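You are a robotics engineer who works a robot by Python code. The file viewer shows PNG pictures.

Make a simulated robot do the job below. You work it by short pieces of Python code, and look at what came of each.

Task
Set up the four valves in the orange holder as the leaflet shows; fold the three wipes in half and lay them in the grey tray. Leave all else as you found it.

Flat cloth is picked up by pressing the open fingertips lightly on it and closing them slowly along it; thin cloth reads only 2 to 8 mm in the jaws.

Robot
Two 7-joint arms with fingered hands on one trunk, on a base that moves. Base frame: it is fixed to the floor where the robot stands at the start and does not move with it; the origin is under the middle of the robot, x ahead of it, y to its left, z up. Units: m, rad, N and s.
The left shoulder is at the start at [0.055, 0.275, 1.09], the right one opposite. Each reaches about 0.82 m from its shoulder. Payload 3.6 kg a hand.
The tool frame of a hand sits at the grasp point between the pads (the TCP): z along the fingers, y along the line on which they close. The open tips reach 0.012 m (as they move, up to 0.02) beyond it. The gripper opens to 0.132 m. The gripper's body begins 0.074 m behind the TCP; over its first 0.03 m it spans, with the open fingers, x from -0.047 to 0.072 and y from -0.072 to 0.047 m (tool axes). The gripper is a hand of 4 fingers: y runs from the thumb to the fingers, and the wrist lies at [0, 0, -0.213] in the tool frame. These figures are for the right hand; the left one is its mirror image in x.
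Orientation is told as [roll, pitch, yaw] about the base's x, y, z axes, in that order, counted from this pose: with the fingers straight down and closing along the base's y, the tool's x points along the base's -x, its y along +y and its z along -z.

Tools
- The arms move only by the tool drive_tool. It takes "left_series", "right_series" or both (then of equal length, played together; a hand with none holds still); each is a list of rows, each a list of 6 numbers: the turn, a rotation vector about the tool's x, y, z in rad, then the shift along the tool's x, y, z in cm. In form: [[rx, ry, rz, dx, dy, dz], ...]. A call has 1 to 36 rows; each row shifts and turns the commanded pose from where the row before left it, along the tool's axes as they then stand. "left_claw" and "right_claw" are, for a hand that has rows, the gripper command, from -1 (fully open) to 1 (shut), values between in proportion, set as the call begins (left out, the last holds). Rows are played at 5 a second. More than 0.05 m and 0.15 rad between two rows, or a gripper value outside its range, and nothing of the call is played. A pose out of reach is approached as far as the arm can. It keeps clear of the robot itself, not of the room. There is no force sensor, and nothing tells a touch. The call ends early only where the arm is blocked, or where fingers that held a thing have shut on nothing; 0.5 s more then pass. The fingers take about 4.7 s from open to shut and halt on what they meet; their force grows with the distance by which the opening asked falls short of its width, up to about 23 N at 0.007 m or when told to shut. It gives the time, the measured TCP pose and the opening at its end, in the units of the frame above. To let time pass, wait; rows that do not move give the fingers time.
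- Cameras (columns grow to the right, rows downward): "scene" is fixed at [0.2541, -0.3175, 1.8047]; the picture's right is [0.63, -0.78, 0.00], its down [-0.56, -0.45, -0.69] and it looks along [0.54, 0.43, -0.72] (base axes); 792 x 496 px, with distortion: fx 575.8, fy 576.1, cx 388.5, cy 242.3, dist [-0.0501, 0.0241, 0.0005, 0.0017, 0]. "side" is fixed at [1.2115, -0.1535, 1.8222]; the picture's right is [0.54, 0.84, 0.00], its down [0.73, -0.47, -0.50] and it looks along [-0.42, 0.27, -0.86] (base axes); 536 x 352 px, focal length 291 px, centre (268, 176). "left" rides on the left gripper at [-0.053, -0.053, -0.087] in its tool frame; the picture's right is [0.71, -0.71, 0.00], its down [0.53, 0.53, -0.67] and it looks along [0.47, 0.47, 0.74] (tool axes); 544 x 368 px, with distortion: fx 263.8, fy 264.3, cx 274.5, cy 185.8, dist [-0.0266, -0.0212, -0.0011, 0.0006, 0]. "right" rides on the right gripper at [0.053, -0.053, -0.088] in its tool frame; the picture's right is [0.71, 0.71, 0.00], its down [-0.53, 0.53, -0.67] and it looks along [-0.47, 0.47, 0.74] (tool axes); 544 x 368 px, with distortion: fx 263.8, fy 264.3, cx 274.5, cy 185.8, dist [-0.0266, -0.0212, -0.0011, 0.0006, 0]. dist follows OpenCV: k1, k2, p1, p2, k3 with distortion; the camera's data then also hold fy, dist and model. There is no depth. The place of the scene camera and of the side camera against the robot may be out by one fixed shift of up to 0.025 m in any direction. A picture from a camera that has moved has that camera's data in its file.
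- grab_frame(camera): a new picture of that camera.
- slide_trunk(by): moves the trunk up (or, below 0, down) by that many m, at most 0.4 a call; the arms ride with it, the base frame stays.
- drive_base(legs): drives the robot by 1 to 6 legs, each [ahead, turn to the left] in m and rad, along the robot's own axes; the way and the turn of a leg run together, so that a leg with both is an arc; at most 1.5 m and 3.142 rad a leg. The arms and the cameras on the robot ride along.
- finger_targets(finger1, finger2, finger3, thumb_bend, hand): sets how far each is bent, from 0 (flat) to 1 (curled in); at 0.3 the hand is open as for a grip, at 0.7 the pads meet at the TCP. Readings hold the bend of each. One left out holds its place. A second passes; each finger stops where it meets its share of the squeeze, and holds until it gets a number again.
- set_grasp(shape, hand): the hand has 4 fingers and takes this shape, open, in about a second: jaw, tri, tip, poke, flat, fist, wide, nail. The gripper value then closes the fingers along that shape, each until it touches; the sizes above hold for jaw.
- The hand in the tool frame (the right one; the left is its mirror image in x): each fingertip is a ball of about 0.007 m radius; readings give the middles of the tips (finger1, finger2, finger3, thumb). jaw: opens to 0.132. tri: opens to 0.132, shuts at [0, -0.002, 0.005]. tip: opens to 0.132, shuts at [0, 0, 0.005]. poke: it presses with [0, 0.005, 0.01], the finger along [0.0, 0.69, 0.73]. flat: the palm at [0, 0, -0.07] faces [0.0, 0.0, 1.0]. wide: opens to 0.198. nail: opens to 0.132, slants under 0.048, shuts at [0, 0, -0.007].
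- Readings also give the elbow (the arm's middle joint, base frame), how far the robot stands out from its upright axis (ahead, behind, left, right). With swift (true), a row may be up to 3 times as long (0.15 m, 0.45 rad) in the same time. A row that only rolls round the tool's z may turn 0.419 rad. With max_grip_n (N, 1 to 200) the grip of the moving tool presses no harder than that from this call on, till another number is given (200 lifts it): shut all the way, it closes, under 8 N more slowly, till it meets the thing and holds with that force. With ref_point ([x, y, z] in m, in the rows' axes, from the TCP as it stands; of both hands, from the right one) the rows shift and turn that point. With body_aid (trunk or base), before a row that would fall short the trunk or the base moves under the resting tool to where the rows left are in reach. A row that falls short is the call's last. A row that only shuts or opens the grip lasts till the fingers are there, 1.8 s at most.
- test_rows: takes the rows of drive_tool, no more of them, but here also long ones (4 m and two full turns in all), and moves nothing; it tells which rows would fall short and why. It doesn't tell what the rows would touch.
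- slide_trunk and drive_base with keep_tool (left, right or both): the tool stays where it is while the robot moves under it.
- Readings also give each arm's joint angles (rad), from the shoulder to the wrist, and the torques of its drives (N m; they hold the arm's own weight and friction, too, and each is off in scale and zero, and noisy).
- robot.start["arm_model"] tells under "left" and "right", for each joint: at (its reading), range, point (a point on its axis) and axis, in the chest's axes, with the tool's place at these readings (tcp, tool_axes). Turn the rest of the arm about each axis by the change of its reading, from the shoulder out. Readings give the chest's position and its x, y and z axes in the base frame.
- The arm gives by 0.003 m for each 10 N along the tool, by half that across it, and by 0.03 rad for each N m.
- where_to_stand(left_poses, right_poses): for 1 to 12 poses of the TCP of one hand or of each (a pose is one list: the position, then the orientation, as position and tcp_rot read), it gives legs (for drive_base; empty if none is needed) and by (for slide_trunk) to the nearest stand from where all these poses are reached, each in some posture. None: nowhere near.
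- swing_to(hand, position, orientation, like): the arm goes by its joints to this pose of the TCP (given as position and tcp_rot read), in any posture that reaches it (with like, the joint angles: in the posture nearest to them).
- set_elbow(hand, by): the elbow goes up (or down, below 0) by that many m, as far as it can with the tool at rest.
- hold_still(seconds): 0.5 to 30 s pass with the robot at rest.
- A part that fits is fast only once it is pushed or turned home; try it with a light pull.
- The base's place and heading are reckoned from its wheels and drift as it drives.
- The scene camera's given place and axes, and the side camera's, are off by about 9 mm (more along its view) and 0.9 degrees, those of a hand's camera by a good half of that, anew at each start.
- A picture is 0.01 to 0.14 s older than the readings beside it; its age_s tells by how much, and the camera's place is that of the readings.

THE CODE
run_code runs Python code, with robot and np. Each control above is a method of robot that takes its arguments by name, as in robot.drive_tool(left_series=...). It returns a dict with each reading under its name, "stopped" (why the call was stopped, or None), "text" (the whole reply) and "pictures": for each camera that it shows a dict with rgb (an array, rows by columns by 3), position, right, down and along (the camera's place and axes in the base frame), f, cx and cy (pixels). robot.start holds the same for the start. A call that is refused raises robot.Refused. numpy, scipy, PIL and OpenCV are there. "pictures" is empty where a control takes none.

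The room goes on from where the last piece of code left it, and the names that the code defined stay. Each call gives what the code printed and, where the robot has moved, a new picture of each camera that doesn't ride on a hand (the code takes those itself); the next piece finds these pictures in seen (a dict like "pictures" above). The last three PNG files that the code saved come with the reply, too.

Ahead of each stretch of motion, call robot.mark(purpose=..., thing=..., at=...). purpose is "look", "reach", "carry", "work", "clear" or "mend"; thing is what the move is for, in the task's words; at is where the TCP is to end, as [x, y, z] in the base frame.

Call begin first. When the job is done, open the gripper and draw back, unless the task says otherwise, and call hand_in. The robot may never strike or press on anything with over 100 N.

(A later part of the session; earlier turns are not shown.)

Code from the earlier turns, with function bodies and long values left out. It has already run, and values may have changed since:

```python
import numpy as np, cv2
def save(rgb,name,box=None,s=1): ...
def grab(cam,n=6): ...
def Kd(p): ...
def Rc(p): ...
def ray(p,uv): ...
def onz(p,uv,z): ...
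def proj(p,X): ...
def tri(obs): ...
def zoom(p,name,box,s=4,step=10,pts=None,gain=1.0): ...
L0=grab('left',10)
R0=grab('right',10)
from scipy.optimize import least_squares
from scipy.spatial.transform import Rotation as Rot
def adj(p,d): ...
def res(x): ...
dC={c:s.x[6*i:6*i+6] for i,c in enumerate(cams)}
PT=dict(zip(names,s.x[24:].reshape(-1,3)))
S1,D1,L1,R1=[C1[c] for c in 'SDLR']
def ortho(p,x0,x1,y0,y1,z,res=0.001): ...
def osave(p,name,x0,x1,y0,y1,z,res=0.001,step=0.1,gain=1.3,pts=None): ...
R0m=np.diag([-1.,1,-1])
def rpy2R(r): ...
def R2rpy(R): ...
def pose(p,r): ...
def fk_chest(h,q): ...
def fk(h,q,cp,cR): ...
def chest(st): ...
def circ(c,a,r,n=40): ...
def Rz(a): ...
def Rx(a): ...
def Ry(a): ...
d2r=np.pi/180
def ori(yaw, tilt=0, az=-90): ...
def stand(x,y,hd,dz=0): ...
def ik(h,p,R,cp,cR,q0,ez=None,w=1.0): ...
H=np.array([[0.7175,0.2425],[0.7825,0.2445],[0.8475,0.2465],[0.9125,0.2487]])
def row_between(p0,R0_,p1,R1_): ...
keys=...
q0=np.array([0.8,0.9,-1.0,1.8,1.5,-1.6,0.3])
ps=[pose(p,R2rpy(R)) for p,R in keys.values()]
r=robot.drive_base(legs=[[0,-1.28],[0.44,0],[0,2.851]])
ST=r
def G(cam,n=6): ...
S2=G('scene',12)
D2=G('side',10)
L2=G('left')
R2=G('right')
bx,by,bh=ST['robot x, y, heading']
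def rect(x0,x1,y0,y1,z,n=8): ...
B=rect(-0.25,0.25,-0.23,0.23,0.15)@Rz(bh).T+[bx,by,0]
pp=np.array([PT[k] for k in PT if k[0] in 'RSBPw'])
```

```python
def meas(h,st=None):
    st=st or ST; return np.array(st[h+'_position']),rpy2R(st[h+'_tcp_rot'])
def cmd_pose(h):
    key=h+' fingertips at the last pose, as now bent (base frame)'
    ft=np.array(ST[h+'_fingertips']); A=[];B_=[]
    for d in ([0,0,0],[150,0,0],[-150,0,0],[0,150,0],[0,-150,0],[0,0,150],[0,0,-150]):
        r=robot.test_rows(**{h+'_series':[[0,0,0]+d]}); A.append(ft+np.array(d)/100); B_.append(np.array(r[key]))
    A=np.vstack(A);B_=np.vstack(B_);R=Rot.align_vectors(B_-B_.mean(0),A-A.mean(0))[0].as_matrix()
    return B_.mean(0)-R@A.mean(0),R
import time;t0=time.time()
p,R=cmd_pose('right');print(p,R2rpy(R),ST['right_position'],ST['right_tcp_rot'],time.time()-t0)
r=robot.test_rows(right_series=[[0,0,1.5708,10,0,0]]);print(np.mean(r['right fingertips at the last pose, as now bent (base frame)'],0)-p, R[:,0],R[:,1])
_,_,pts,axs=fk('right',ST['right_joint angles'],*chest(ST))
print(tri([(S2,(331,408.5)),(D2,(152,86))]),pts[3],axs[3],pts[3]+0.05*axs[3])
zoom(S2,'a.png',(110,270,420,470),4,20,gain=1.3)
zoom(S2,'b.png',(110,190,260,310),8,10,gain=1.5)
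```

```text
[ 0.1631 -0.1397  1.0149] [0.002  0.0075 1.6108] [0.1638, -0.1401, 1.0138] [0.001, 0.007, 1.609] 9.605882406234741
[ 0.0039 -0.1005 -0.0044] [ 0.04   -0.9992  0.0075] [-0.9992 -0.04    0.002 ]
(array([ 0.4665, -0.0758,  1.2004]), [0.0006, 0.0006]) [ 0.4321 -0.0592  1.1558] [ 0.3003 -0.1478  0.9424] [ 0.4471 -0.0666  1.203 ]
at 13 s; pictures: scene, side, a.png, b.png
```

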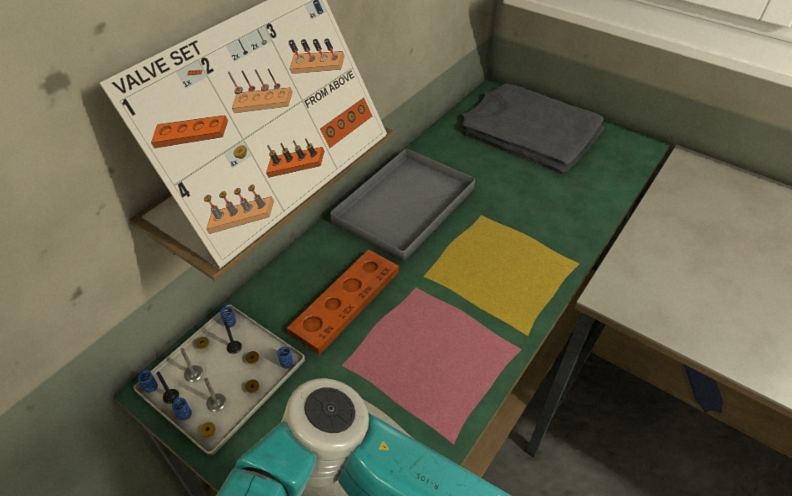

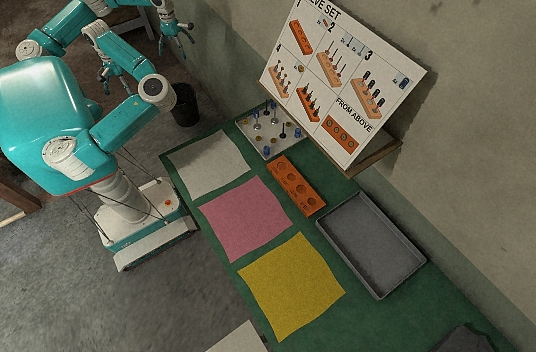

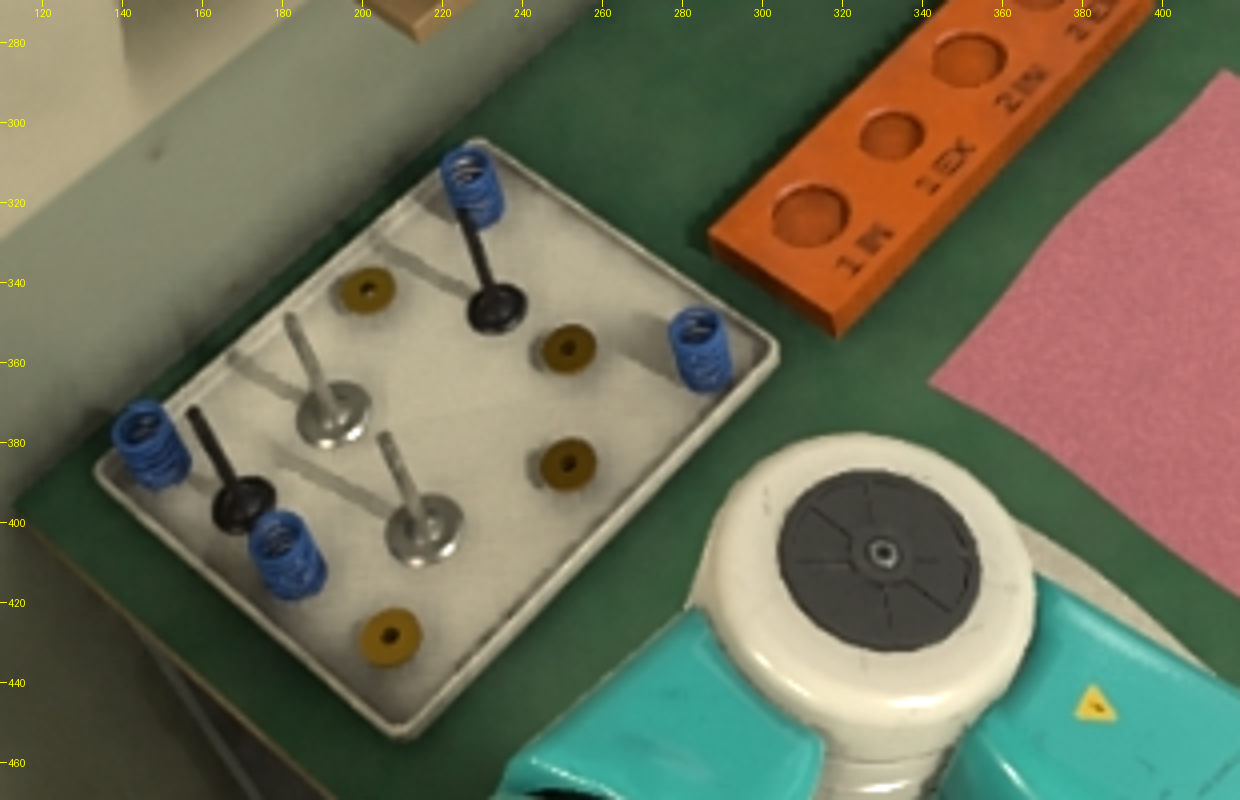

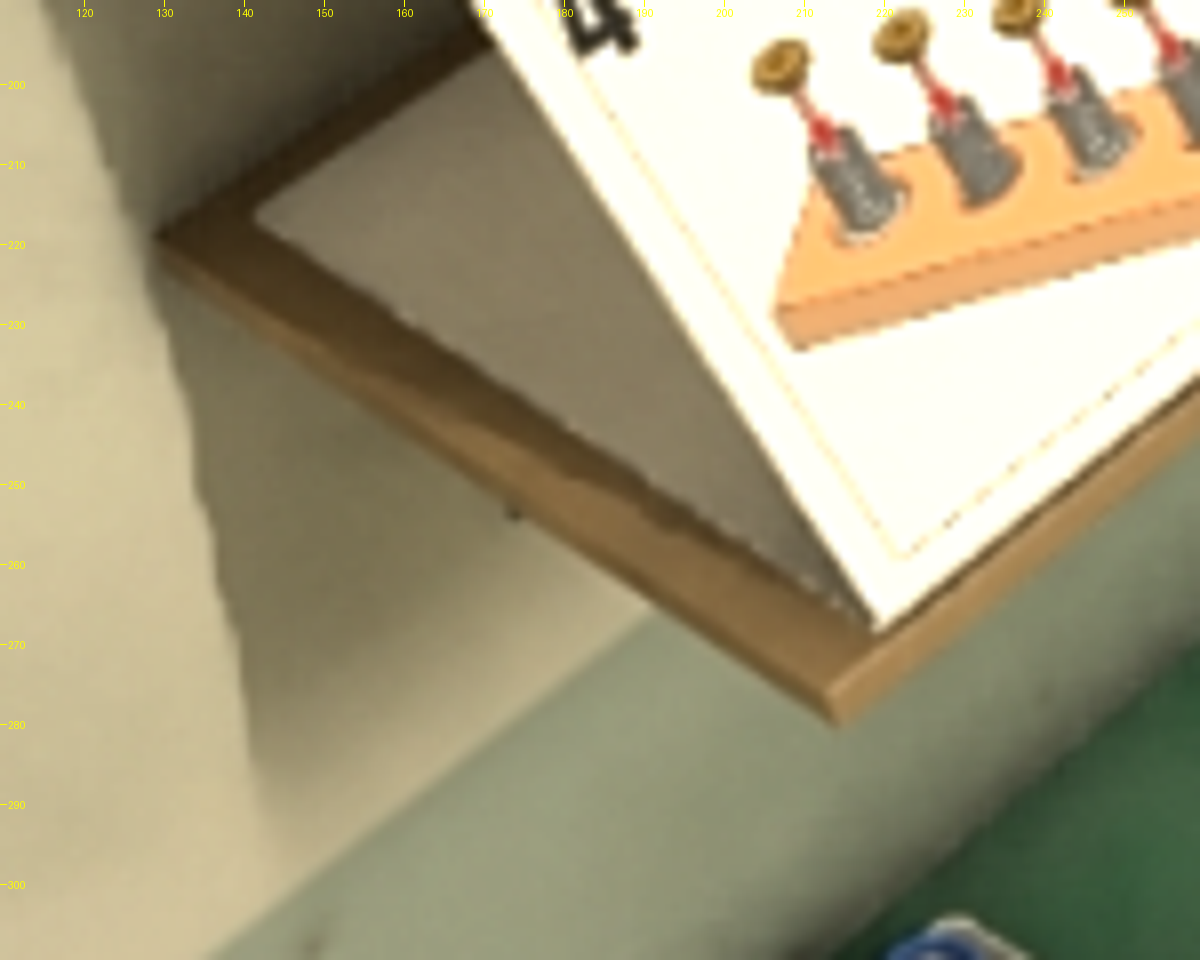

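```python
from scipy.spatial.transform import Slerp
print('shelf corner',onz(S2,(213,275.5),1.132),onz(S2,(129.5,219),1.132))
def path(p0,R0_,wps,v=0.035,w=0.11,blend=0.35,n=None):
    """wps: (p,R[,v]); returns poses, one per row, corners rounded, eased at both ends"""
    Ps=[np.array(p0,float)]+[np.array(x[0],float) for x in wps]; Rs=[R0_]+[x[1] for x in wps]
    dur=[]
    for i,x in enumerate(wps):
        vv=x[2] if len(x)>2 else v
        ang=np.linalg.norm(Rot.from_matrix(Rs[i].T@Rs[i+1]).as_rotvec())
        dur.append(max(np.linalg.norm(Ps[i+1]-Ps[i])/vv,ang/w,1e-3))
    T=np.r_[0,np.cumsum(dur)]; tot=T[-1]
    hw=min(1.5,max(0.5,tot*0.25))*(blend/0.35)   # half width of the smoothing window, in rows
    N=n or max(1,int(np.ceil(tot+2*hw)))
    sl=Slerp(T,Rot.from_matrix(Rs)); out=[]
    ker=np.linspace(-hw,hw,21); wt=1-np.abs(ker)/(hw*1.05+1e-9); wt/=wt.sum()
    for t in np.linspace(-hw,tot+hw,N+1)[1:]:
        tt=np.clip(t+ker,0,tot)
        p=np.array([np.interp(tt,T,[q[k] for q in Ps])@wt for k in range(3)])
        out.append((p,sl(tt).mean(wt).as_matrix()))
    out[-1]=(Ps[-1],Rs[-1]); return out
def rows_of(p0,R0_,poses):
    rows=[]
    for p,R in poses:
        rows.append([float(x) for x in row_between(p0,R0_,p,R)]); p0,R0_=np.array(p),R
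    return rows
def show(st,hs=('right',)):
    print('t',st['clock'],'stopped',st['stopped'],'chest z',st['chest position'][2])
    for h in hs: print(h,'pos',st[h+'_position'],'rot',st[h+'_tcp_rot'],'w',st[h+'_grip_width'],'elbow',st[h+'_elbow'],'q',st[h+'_joint angles'])
def rob(p,st=None):
    x,y,h=(st or ST)['robot x, y, heading']; return np.array([x,y,0])+Rz(h)@np.array(p,float)
hd=ST['robot x, y, heading'][2]
pL,RL=meas('left')
rows=rows_of(pL,RL,path(pL,RL,[(rob([0.32,0.26,1.0]),Rz(hd)@R0m)]))
print(len(rows),robot.test_rows(left_series=rows)['text'][:200])
pR=rob([0.37,-0.22,0.97]);RR=Rz(hd-np.pi/2)@ori(45,12)
q,e,pts,axs=ik('right',pR,RR,*chest(ST),q0,ez=1.05);print(q,e,pts[3])
robot.mark(purpose='reach',thing='silver valve',at=[0.479,0.27,0.84])
ST=robot.drive_tool(left_series=rows);show(ST,('left',))
ST=robot.swing_to(hand='right',position=[float(x) for x in pR],orientation=[float(x) for x in R2rpy(RR)],like=[float(x) for x in q]);show(ST)
```

```text
shelf corner [0.5418 0.2404 1.132 ] [0.5354 0.4491 1.132 ]
11 every row is in reach
left fingertips at the last pose, as now bent (base frame): [[-0.061, -0.04, 0.996], [-0.131, -0.116, 0.996], [-0.055, -0.186, 0.996], [0.015, -0.11, 0.996]]
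[ 1.1945  0.9795 -0.5858  2.2998  1.5635 -1.9953  0.6677] 4.627625917438941e-08 [ 0.6801 -0.1122  1.05  ]
t 16.5 stopped None chest z 1.0674
left pos [-0.0585, -0.113, 1.0009] rot [-0.002, 0.0, 1.609] w 0.1318 elbow [-0.321, -0.2349, 1.1922] q [1.723, 1.463, -1.168, 2.325, -1.108, 1.606, -0.302]
t 19.4 stopped None chest z 1.0673
right pos [0.4195, -0.0444, 0.9699] rot [0.149, -0.145, 0.817] w 0.1318 elbow [0.6962, -0.1221, 1.092] q [1.318, 1.105, -0.747, 2.311, 1.627, -1.833, 0.668]
at 19 s; pictures: scene, side
```

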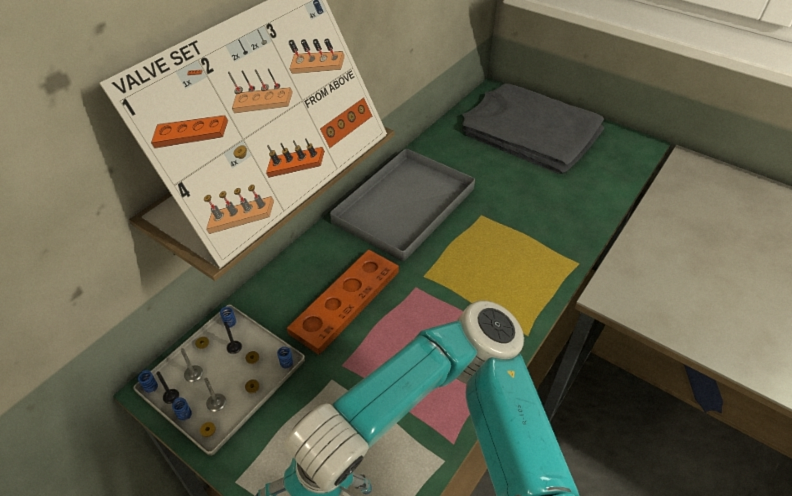

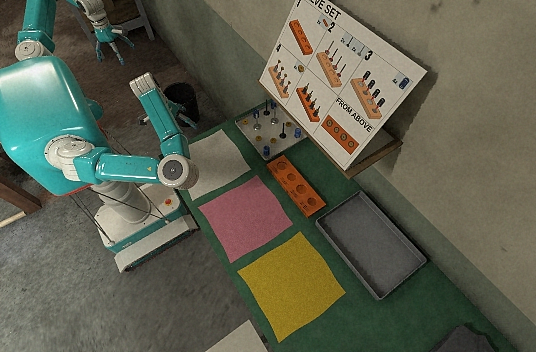

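```python
R3=G('right')
pp=np.array([PT[k] for k in PT if k[0] in 'RSBP' or k in('wA','wC','hC','hD','pC')])
zoom(R3,'a.png',(100,60,460,368),3.5,20,gain=1.4,pts=proj(R3,pp))
```

```text
at 19 s; pictures: a.png
```

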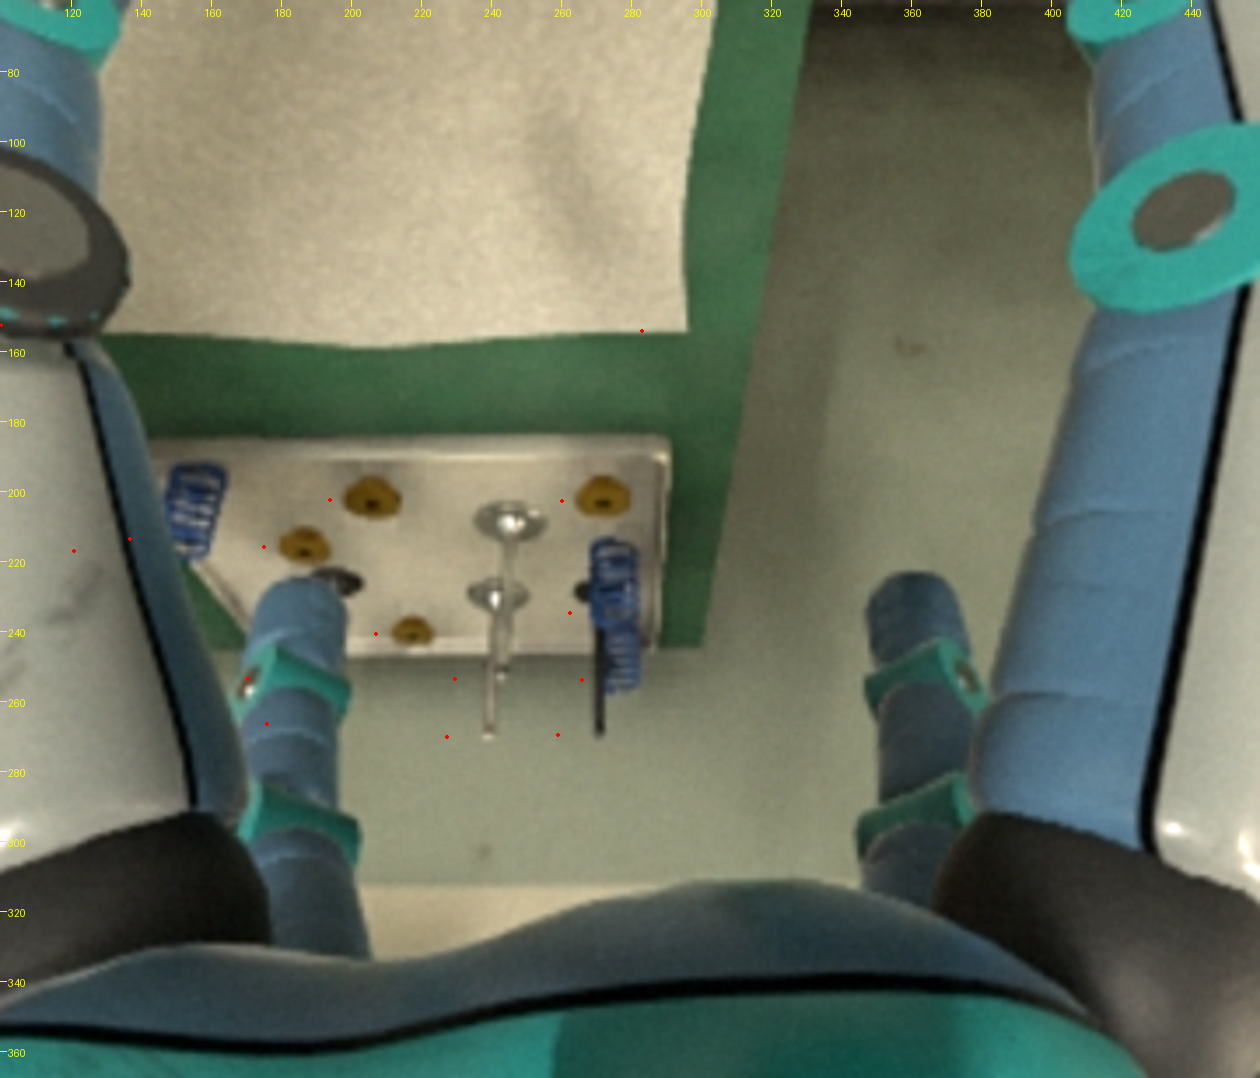

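```python
ST=robot.drive_base(legs=[[-0.10,0.35]]);print(ST['stopped'],ST['robot x, y, heading'],ST['clock'])
```

```text
None [0.2443, -0.5223, 1.949] 21.5
at 22 s; pictures: scene, side
```

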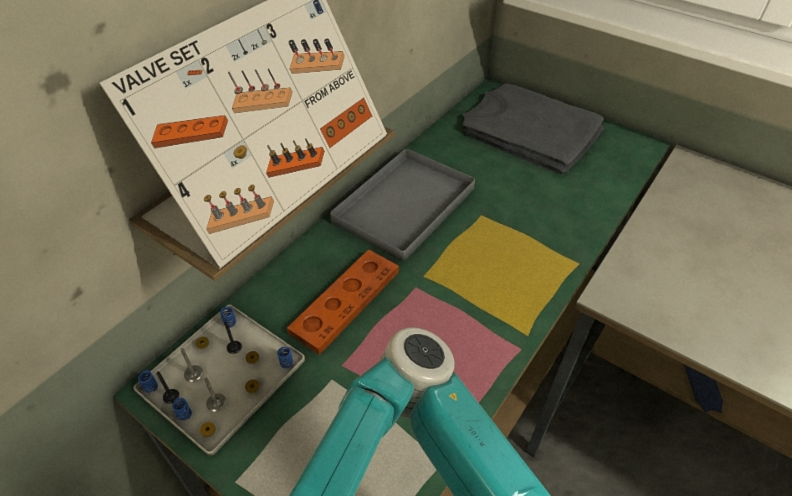

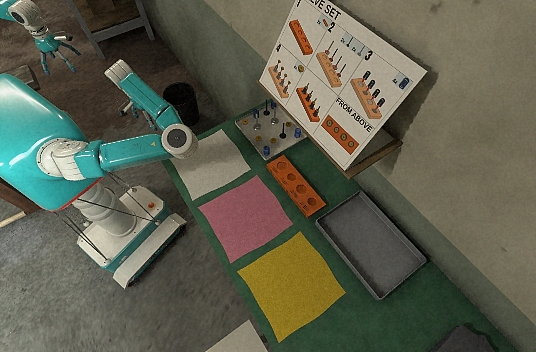

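```python
def claw(w): return float(np.clip(1-2*w/0.132,-1,1))
def go(wps,h='right',width=None,v=0.035,w=0.11,hold=0,verbose=True,blend=0.35,**kw):
    global ST
    p,R=meas(h); poses=path(p,R,wps,v,w,blend); rows=rows_of(p,R,poses)+[[0.]*6]*hold
    a={h+'_series':rows}; a.update(kw)
    if width is not None: a[h+'_claw']=claw(width)
    ST=robot.drive_tool(**a)
    if verbose:
        print(len(rows),'rows; err mm',np.round((meas(h)[0]-poses[-1][0])*1000,1)); show(ST,(h,))
    return ST
hd=ST['robot x, y, heading'][2]
go([(rob([0.36,-0.31,0.95]),Rz(hd-np.pi/2)@ori(45,12))],width=0.05)
x,y,hd=ST['robot x, y, heading']
print('elbow in robot frame',Rz(-hd)@(np.array(ST['right_elbow'])-[x,y,0]), ST['right_fingertips'],ST['right_bend'])
```

```text
4 rows; err mm [ 0.8  0.4 -0.2]
t 22.8 stopped None chest z 1.0662
right pos [0.4003, -0.0729, 0.9498] rot [0.152, -0.147, 1.155] w 0.069 elbow [0.7021, -0.1429, 1.1169] q [1.112, 1.511, -0.684, 2.395, 1.665, -1.607, 0.391]
elbow in robot frame [ 0.1818 -0.566   1.1169] [[0.037, -0.0001, 0.0055], [0.0, 0.037, 0.0066], [-0.0369, -0.0001, 0.0066], [-0.0006, -0.0464, 0.0044]] [0.51, 0.51, 0.51, 0.46]
at 23 s; pictures: scene, side
```

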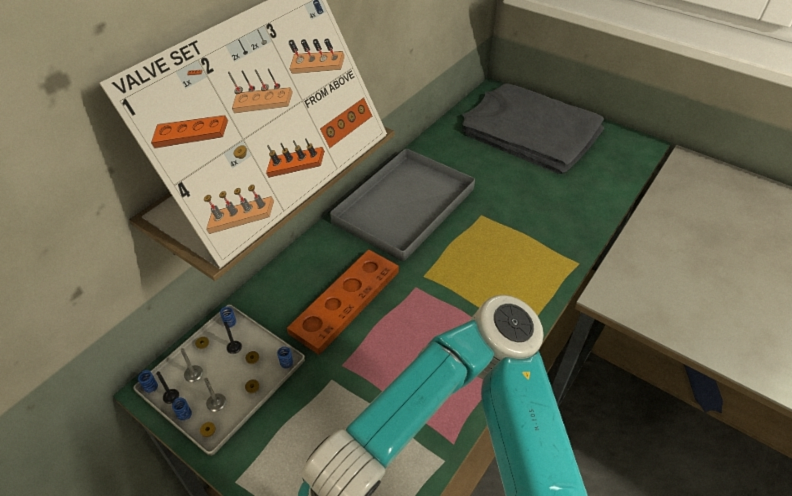

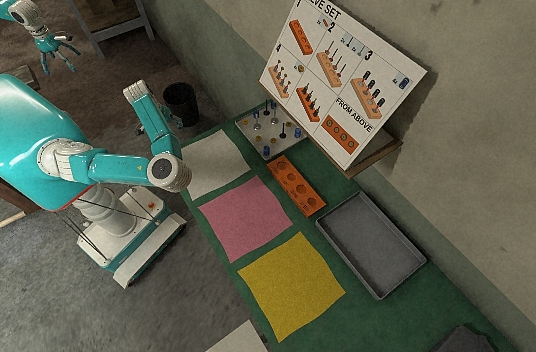

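```python
ST=robot.drive_base(legs=[[0.285,0.0]]);print(ST['stopped'],ST['robot x, y, heading'],ST['clock'])
R4=G('right'); D4=G('side')
zoom(R4,'a.png',(0,0,544,368),2.3,40,gain=1.4,pts=proj(R4,pp))
bx,by,bh=ST['robot x, y, heading']
B=rect(-0.25,0.25,-0.23,0.23,0.15)@Rz(bh).T+[bx,by,0]
zoom(D4,'b.png',(60,60,240,290),5,20,gain=1.5,pts=proj(D4,B))
```

```text
None [0.1388, -0.2566, 1.951] 25.5
at 26 s; pictures: scene, side, a.png, b.png
```

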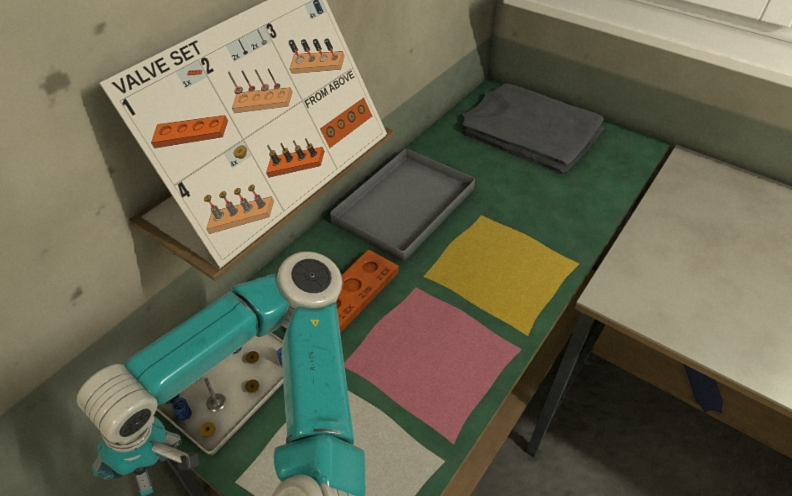

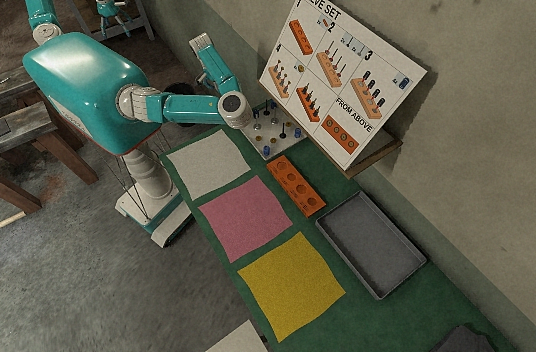

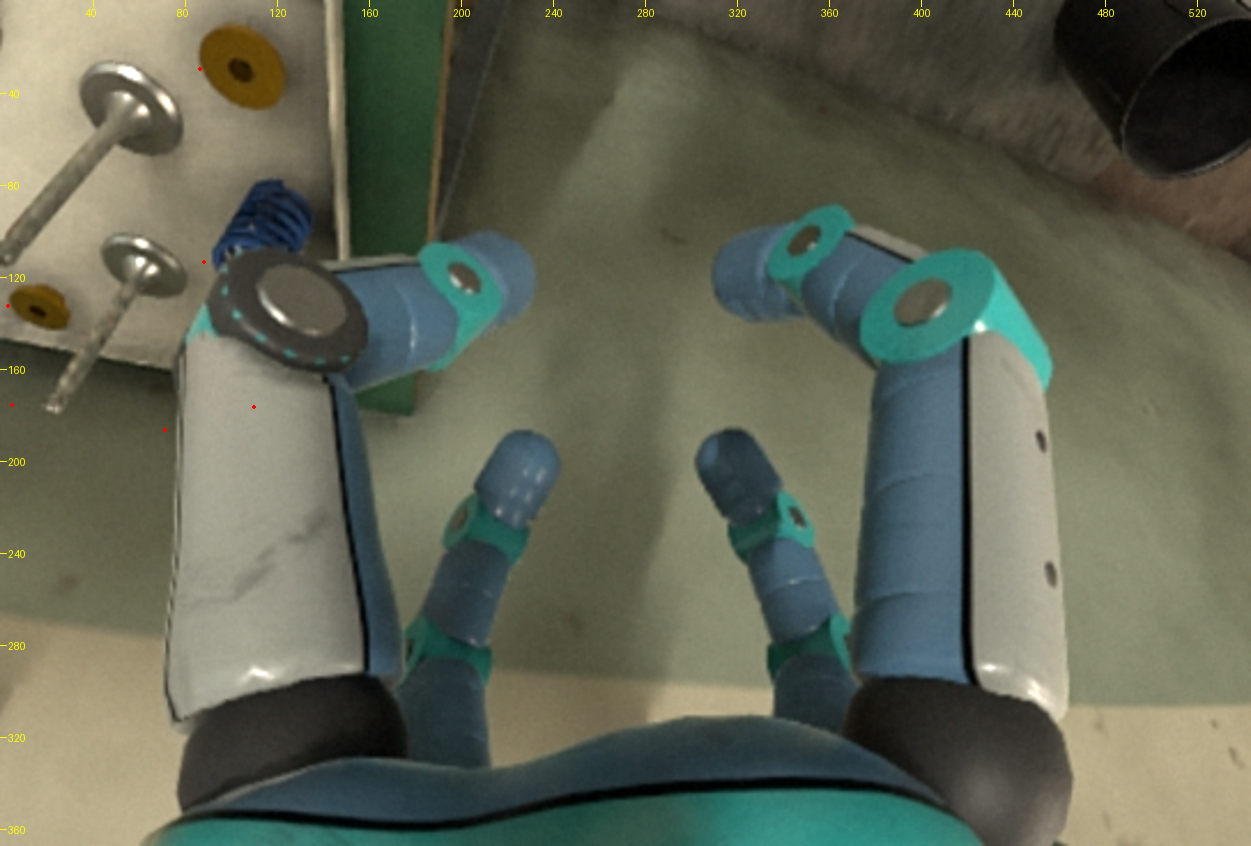

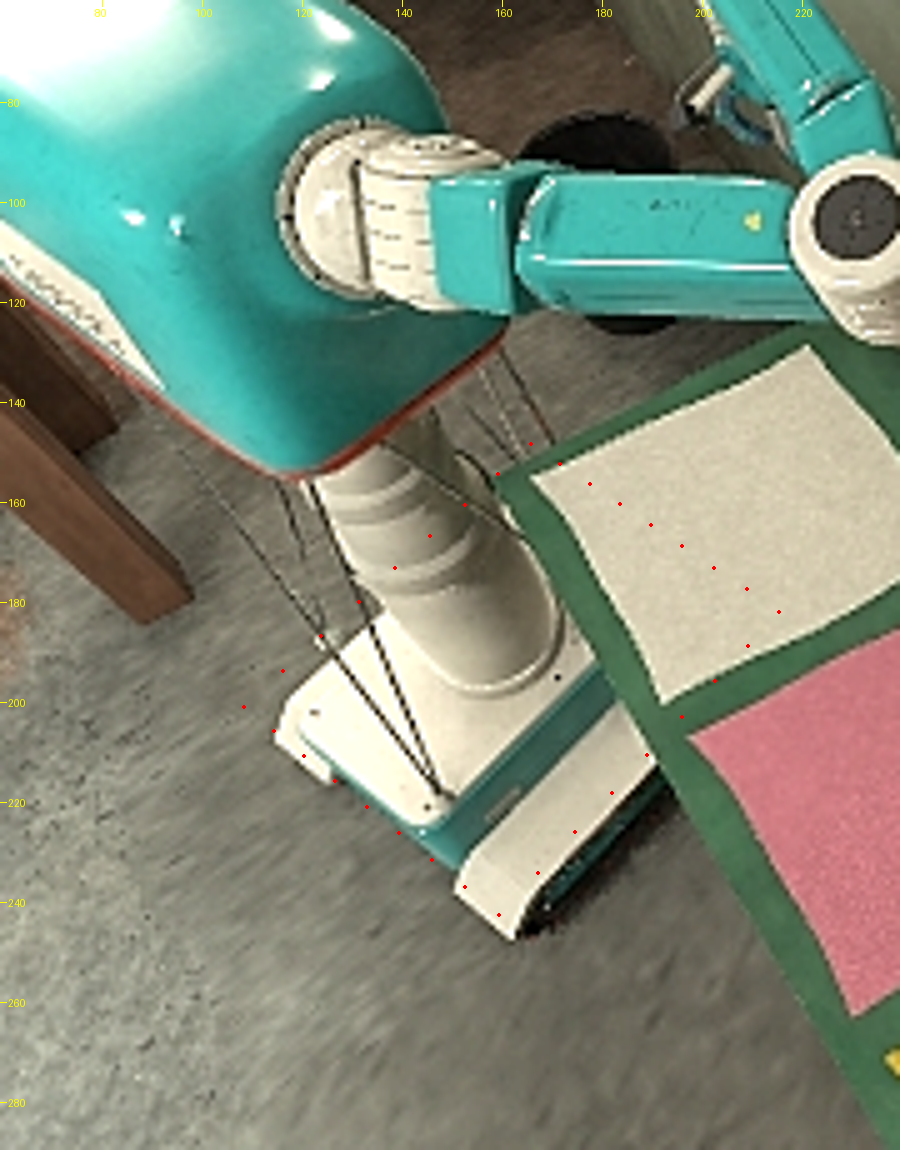

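```python
ST=robot.drive_base(legs=[[0.155,-0.38]]);print(ST['stopped'],ST['robot x, y, heading'],ST['clock']);show(ST)
R5=G('right',8); S5=G('scene'); D5=G('side')
zoom(R5,'a.png',(0,0,544,368),2.4,20,gain=1.4,pts=proj(R5,pp))
```

```text
None [0.0968, -0.1055, 1.563] 27.6
t 27.6 stopped None chest z 1.0664
right pos [0.41, 0.2487, 0.9498] rot [0.152, -0.148, 0.764] w 0.0497 elbow [0.6639, 0.0709, 1.117] q [1.115, 1.506, -0.686, 2.395, 1.663, -1.611, 0.394]
at 28 s; pictures: scene, side, a.png
```

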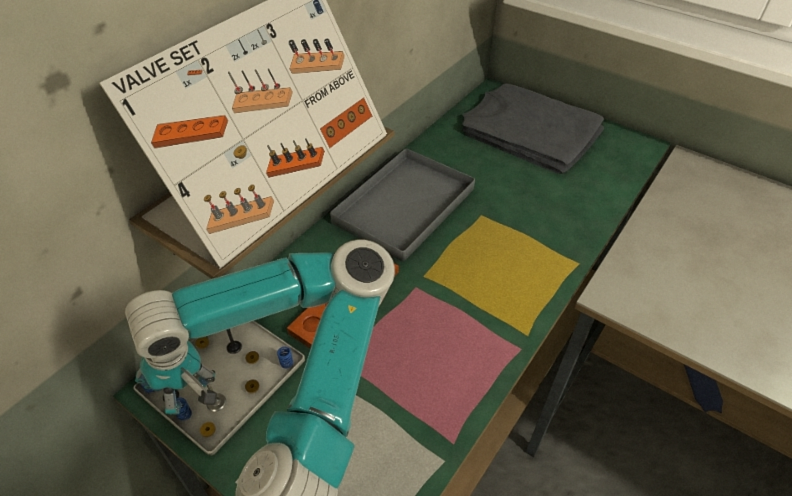

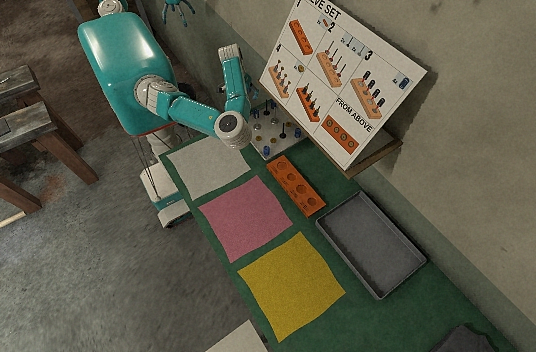

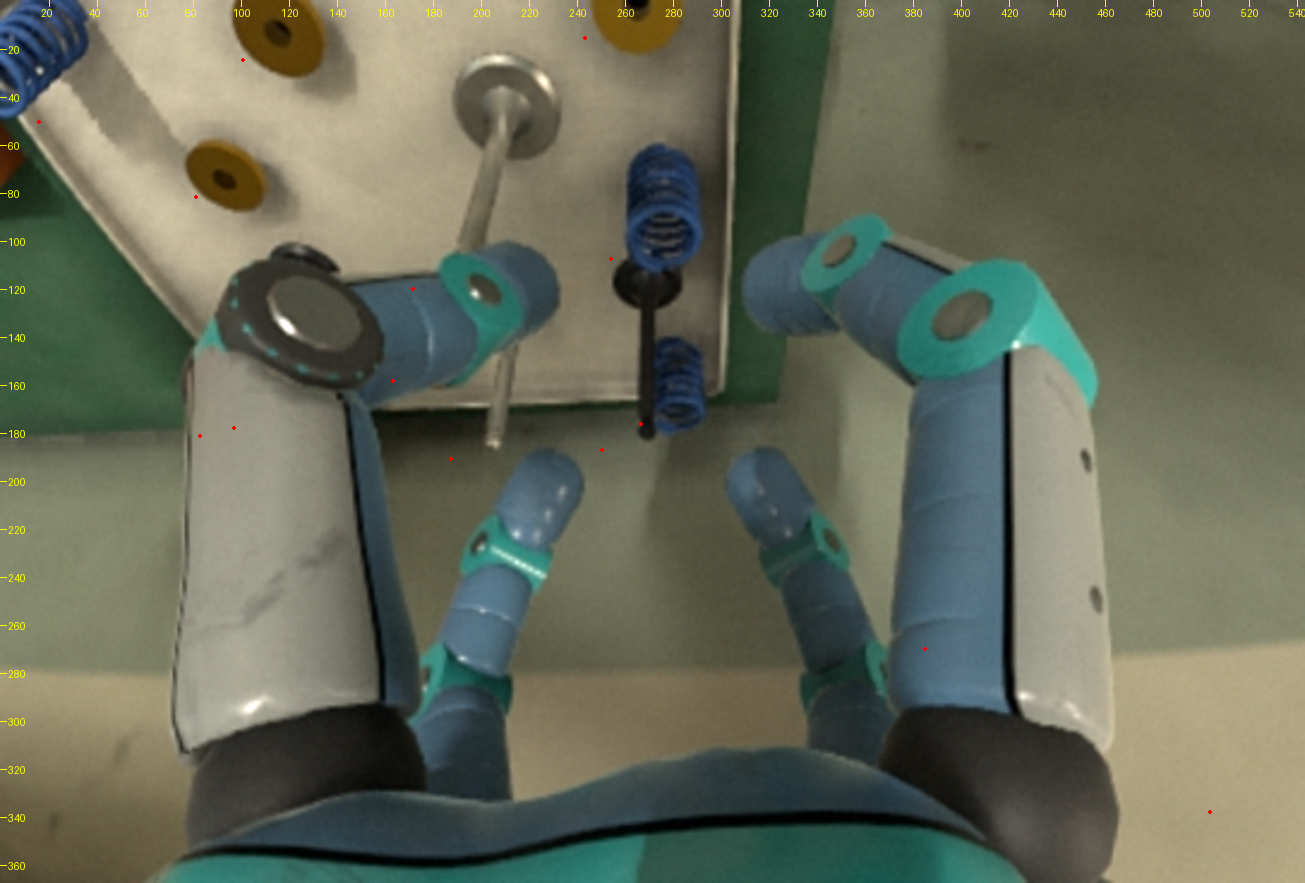

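```python
from scipy.ndimage import map_coordinates, gaussian_filter
# nominal camera in tool frame, from start readings
def cam_in_tool(p,st,h):
    pt,Rt=meas(h,st); return Rt.T@(np.array(p['position'])-pt),Rt.T@Rc(p)
for h,p in (('right',R0),('left',L0)): print(cam_in_tool(p,robot.start,h))
NOM={h:cam_in_tool(robot.start['pictures'][h],robot.start,h) for h in ('left','right')}
def toolcam(h,d,rgb=None):
    p=dict(robot.start['pictures'][h]); p['position']=NOM[h][0]; p['right'],p['down'],p['along']=NOM[h][1].T
    if rgb is not None: p['rgb']=rgb
    return adj(p,d)
def tip_edges(h,rgb,tips,d,span=65,rad=0.0068):
    c=toolcam(h,d); im=rgb.astype(float); bl=gaussian_filter((im[...,2]-im[...,0])/(im[...,2]+im[...,0]+20),0.5)
    out=[]
    for t in np.array(tips):
        uv=proj(c,t); o=c['position']; v=(t-o)/np.linalg.norm(t-o)
        rr=np.hypot(t[0],t[1]); rd=np.array([t[0],t[1],0])/rr
        fw=np.array([0,0,1.])+rd*np.interp(rr,[0.007,0.032,0.073],[-1.0,-0.6,0.1])
        e1=fw-v*(fw@v);e1/=np.linalg.norm(e1);e2=np.cross(v,e1)
        for a in np.linspace(-span,span,15)*d2r:
            dirn=np.cos(a)*e1+np.sin(a)*e2
            s=np.linspace(0.0,2.0,81)*rad; P_=proj(c,t+np.outer(s,dirn))
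            val=map_coordinates(bl,[P_[:,1],P_[:,0]],order=1); g=-np.gradient(gaussian_filter(val,1.5)); i=np.argmax(g[8:-3])+8
            if g[i]>0.004: out.append((t,P_[i]))
    return out
tipsets=[(R0['rgb'],robot.start['right_fingertips']),(R2['rgb'],robot.start['right_fingertips']),(R5['rgb'],ST['right_fingertips']),(R4['rgb'],ST['right_fingertips'])]
print(ST['right_fingertips'])
d=np.zeros(6)
for it in range(4):
    E=[tip_edges('right',im,t,d) for im,t in tipsets]; EE=sum(E,[])
    c0=toolcam('right',np.zeros(6)); K,ds=Kd(c0)
    nn=cv2.undistortPointsIter(np.array([[e[1]] for e in EE]),K,ds,None,None,(3,50,1e-9))[:,0]; nn=np.c_[nn,np.ones(len(nn))]; nn/=np.linalg.norm(nn,axis=1)[:,None]
    TT=np.array([e[0] for e in EE])
    def f(x):
        c=toolcam('right',x[:6]); V=nn@Rc(c).T; W_=TT-c['position']
        return np.r_[(np.linalg.norm(np.cross(V,W_),axis=1)-x[6])/0.0004,x[:3]/0.004,x[3:6]/0.007]
    s=least_squares(f,np.r_[d,0.007],loss='soft_l1'); d=s.x[:6]; print(s.x,s.cost,len(EE))
dR_tip=d.copy()
zoom(R5,'a.png',(170,70,390,240),5,20,gain=1.4,pts=np.vstack([[e[1] for e in E[2]],proj(toolcam('right',d),ST['right_fingertips'])]))
zoom(R2,'b.png',(0,0,544,368),2.4,20,gain=1.4,pts=np.vstack([[e[1] for e in E[1]],proj(toolcam('right',d),robot.start['right_fingertips'])]))
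```

```text
(array([ 0.0534, -0.0531, -0.0872]), array([[ 0.7058, -0.5267, -0.4737],
       [ 0.7084,  0.5258,  0.4708],
       [ 0.0011, -0.6679,  0.7442]]))
(array([-0.0533, -0.0528, -0.0871]), array([[ 0.7087,  0.5259,  0.4703],
       [-0.7055,  0.5274,  0.4734],
       [ 0.0009, -0.6673,  0.7449]]))
[[0.0309, -0.0009, 0.0054], [-0.0004, 0.0308, 0.0047], [-0.0305, 0.0005, 0.0049], [-0.0006, -0.0326, 0.0056]]
[-0.0016  0.0041  0.0004  0.0072  0.0173  0.0143  0.0073] 243.7982018985591 240
[-0.0019  0.0039  0.0006  0.0055  0.0189  0.0161  0.0072] 199.36576869886557 240
[-0.0018  0.0038  0.0006  0.0053  0.0184  0.016   0.0072] 196.5587884004068 240
[-0.0019  0.0038  0.0006  0.0052  0.0189  0.0161  0.0072] 197.47219362235097 240
at 28 s; pictures: a.png, b.png
```

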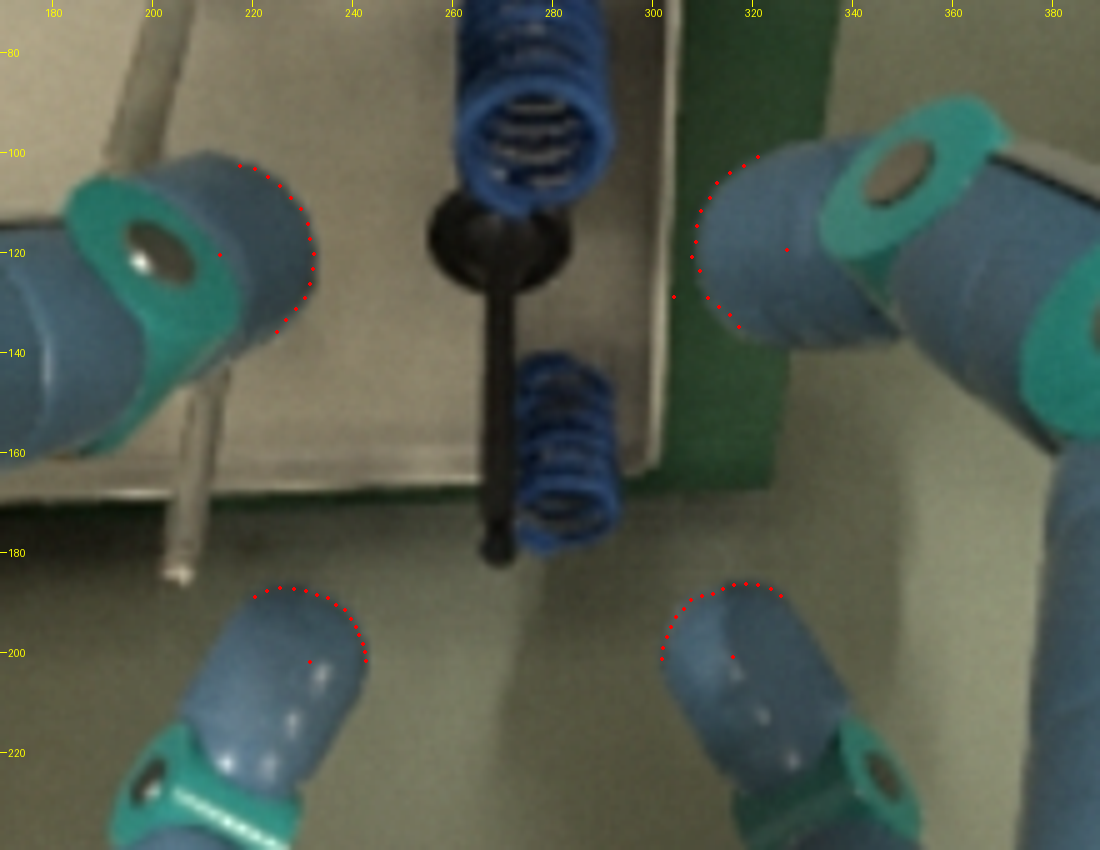

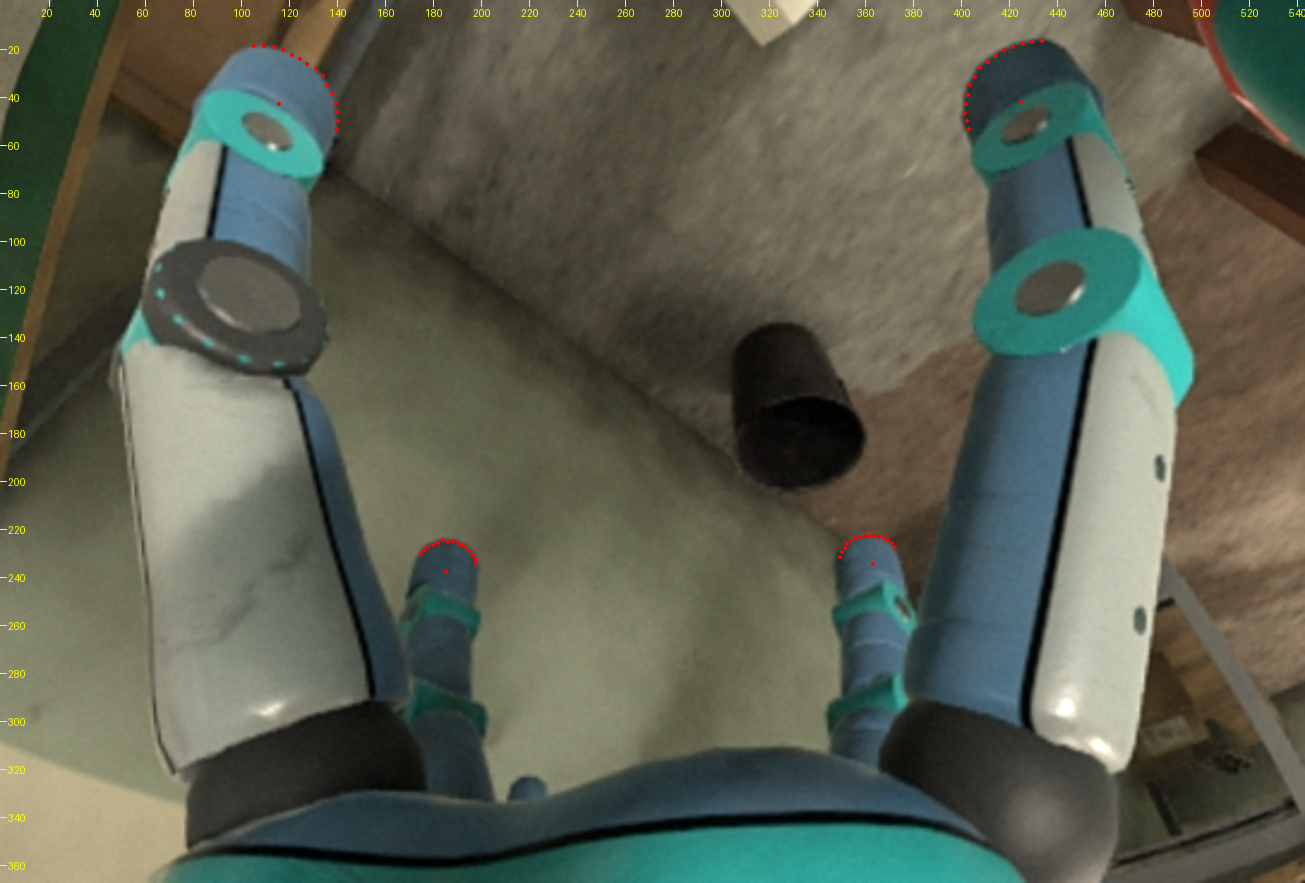

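```python
def ideal(rf,rt,z=0.005): return [[rf,0,z],[0,rf,z],[-rf,0,z],[0,-rt,z]]
tipsets=[(R0['rgb'],ideal(0.0728,0.073)),(R2['rgb'],ideal(0.0728,0.073)),(R5['rgb'],ideal(0.0308,0.0328)),(R4['rgb'],ideal(0.0308,0.0328))]
def fit_mount(h,tipsets,d):
    for it in range(3):
        E=[tip_edges(h,im,t,d) for im,t in tipsets]; EE=sum(E,[])
        c0=toolcam(h,np.zeros(6)); K,ds=Kd(c0)
        nn=cv2.undistortPointsIter(np.array([[e[1]] for e in EE]),K,ds,None,None,(3,50,1e-9))[:,0]; nn=np.c_[nn,np.ones(len(nn))]; nn/=np.linalg.norm(nn,axis=1)[:,None]
        TT=np.array([e[0] for e in EE])
        def f(x):
            c=toolcam(h,x[:6]); V=nn@Rc(c).T; W_=TT-c['position']
            return np.r_[(np.linalg.norm(np.cross(V,W_),axis=1)-x[6])/0.001,x[:3]/0.004,x[3:6]/0.007]
        s=least_squares(f,np.r_[d,0.007],loss='soft_l1'); d=s.x[:6]
    print(s.x,s.cost,len(EE),'median res mm',np.median(np.abs(s.fun[:-6])))
    return d,nn,TT,s
dR_tip,nnR,TTR,s=fit_mount('right',tipsets,dR_tip)
print(np.round(s.fun[:-6].reshape(-1,15),1) if len(TTR)==240 else '')
dL_tip,nnL,TTL,s=fit_mount('left',[(L0['rgb'],ideal(0.0728,0.073)),(L2['rgb'],ideal(0.0728,0.073))],np.zeros(6))
zoom(R5,'a.png',(60,0,340,200),4.6,10,gain=1.4)
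zoom(R4,'b.png',(0,0,200,200),5.5,10,gain=1.4)
```

```text
[-0.0001  0.0044 -0.0003  0.008   0.0064  0.0114  0.0073] 67.33754705756269 240 median res mm 0.35448132270691
[[ 0.9  0.9  0.7  0.7  0.7  0.5  0.5  0.4  0.2  0.2 -0.2 -0.1 -0.3  0.   0. ]
 [ 0.5  0.5  0.2  0.4 -0.3  0.  -0.3 -0.1  0.   5.8  4.8  4.1  3.8  3.8  3.9]
 [ 0.2  0.4  0.2  0.   0.   0.2  0.3  0.3  0.3  0.2  0.4  0.   0.2  0.4  0. ]
 [ 4.6  2.6  1.4  0.5  0.2  0.   0.   0.   0.4  0.9  1.9  3.4  5.7  0.   0.2]
 [ 0.5  0.4  0.2  0.2  0.4  0.2  0.  -0.2 -0.3 -0.3 -0.3 -0.5 -0.5 -0.1 -0.1]
 [ 0.4  0.2 -0.1 -0.1  0.2  0.2  0.2 -0.1  0.   0.2  0.2  0.4  0.4  0.5  0.4]
 [ 0.4  0.2  0.2  0.   0.   0.4  0.   0.3  0.2  0.   0.   0.   0.   0.   0. ]
 [ 0.2  0.   0.  -0.3 -0.3 -0.3 -0.3  0.   0.2 -0.2  0.2  0.2  0.2  0.4  0.5]
 [-1.  -0.8 -0.8 -0.6  2.2 -0.6 -0.3  0.   0.2  1.5  0.5  0.7  1.   0.9  1. ]
 [-0.1 -0.3 -0.5 -0.5 -0.5 -0.5 -0.7 -0.8 -1.  -0.8 -0.5 -0.3 -0.1  0.2  0. ]
 [ 0.5  0.5  0.4 -0.2 -0.5 -0.7 -0.8 -1.  -1.  -1.  -1.2 -1.3 -1.3 -1.3 -1.1]
 [-0.5 -0.3 -0.5 -0.3 -0.3 -0.1 -0.1 -0.1  0.   0.   0.   0.   0.   0.1  0.2]
 [-0.8 -0.8 -1.  -0.8 -0.6 -0.6 -0.5 -0.1 -0.1  0.2  0.4  0.5  0.5  0.9  0.9]
 [-0.5 -0.6 -0.6 -0.8 -0.8 -0.7 -0.8 -0.8 -1.2 -1.  -0.8 -0.7 -0.5 -0.5 -0.1]
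 [ 0.5  0.4  0.  -0.2 -0.5 -0.8 -0.8 -1.  -1.2 -1.2 -1.  -1.2 -1.2 -1.  -1. ]
 [-0.2 -0.2 -0.1  0.   0.   0.2  0.2  0.2  0.4  0.4  0.4  0.4  0.6  0.6  0.6]]
[ 0.0017 -0.0011  0.0111  0.0087  0.0053  0.0009  0.0078] 12.758363628574044 120 median res mm 0.13846856729826573
at 28 s; pictures: a.png, b.png
```

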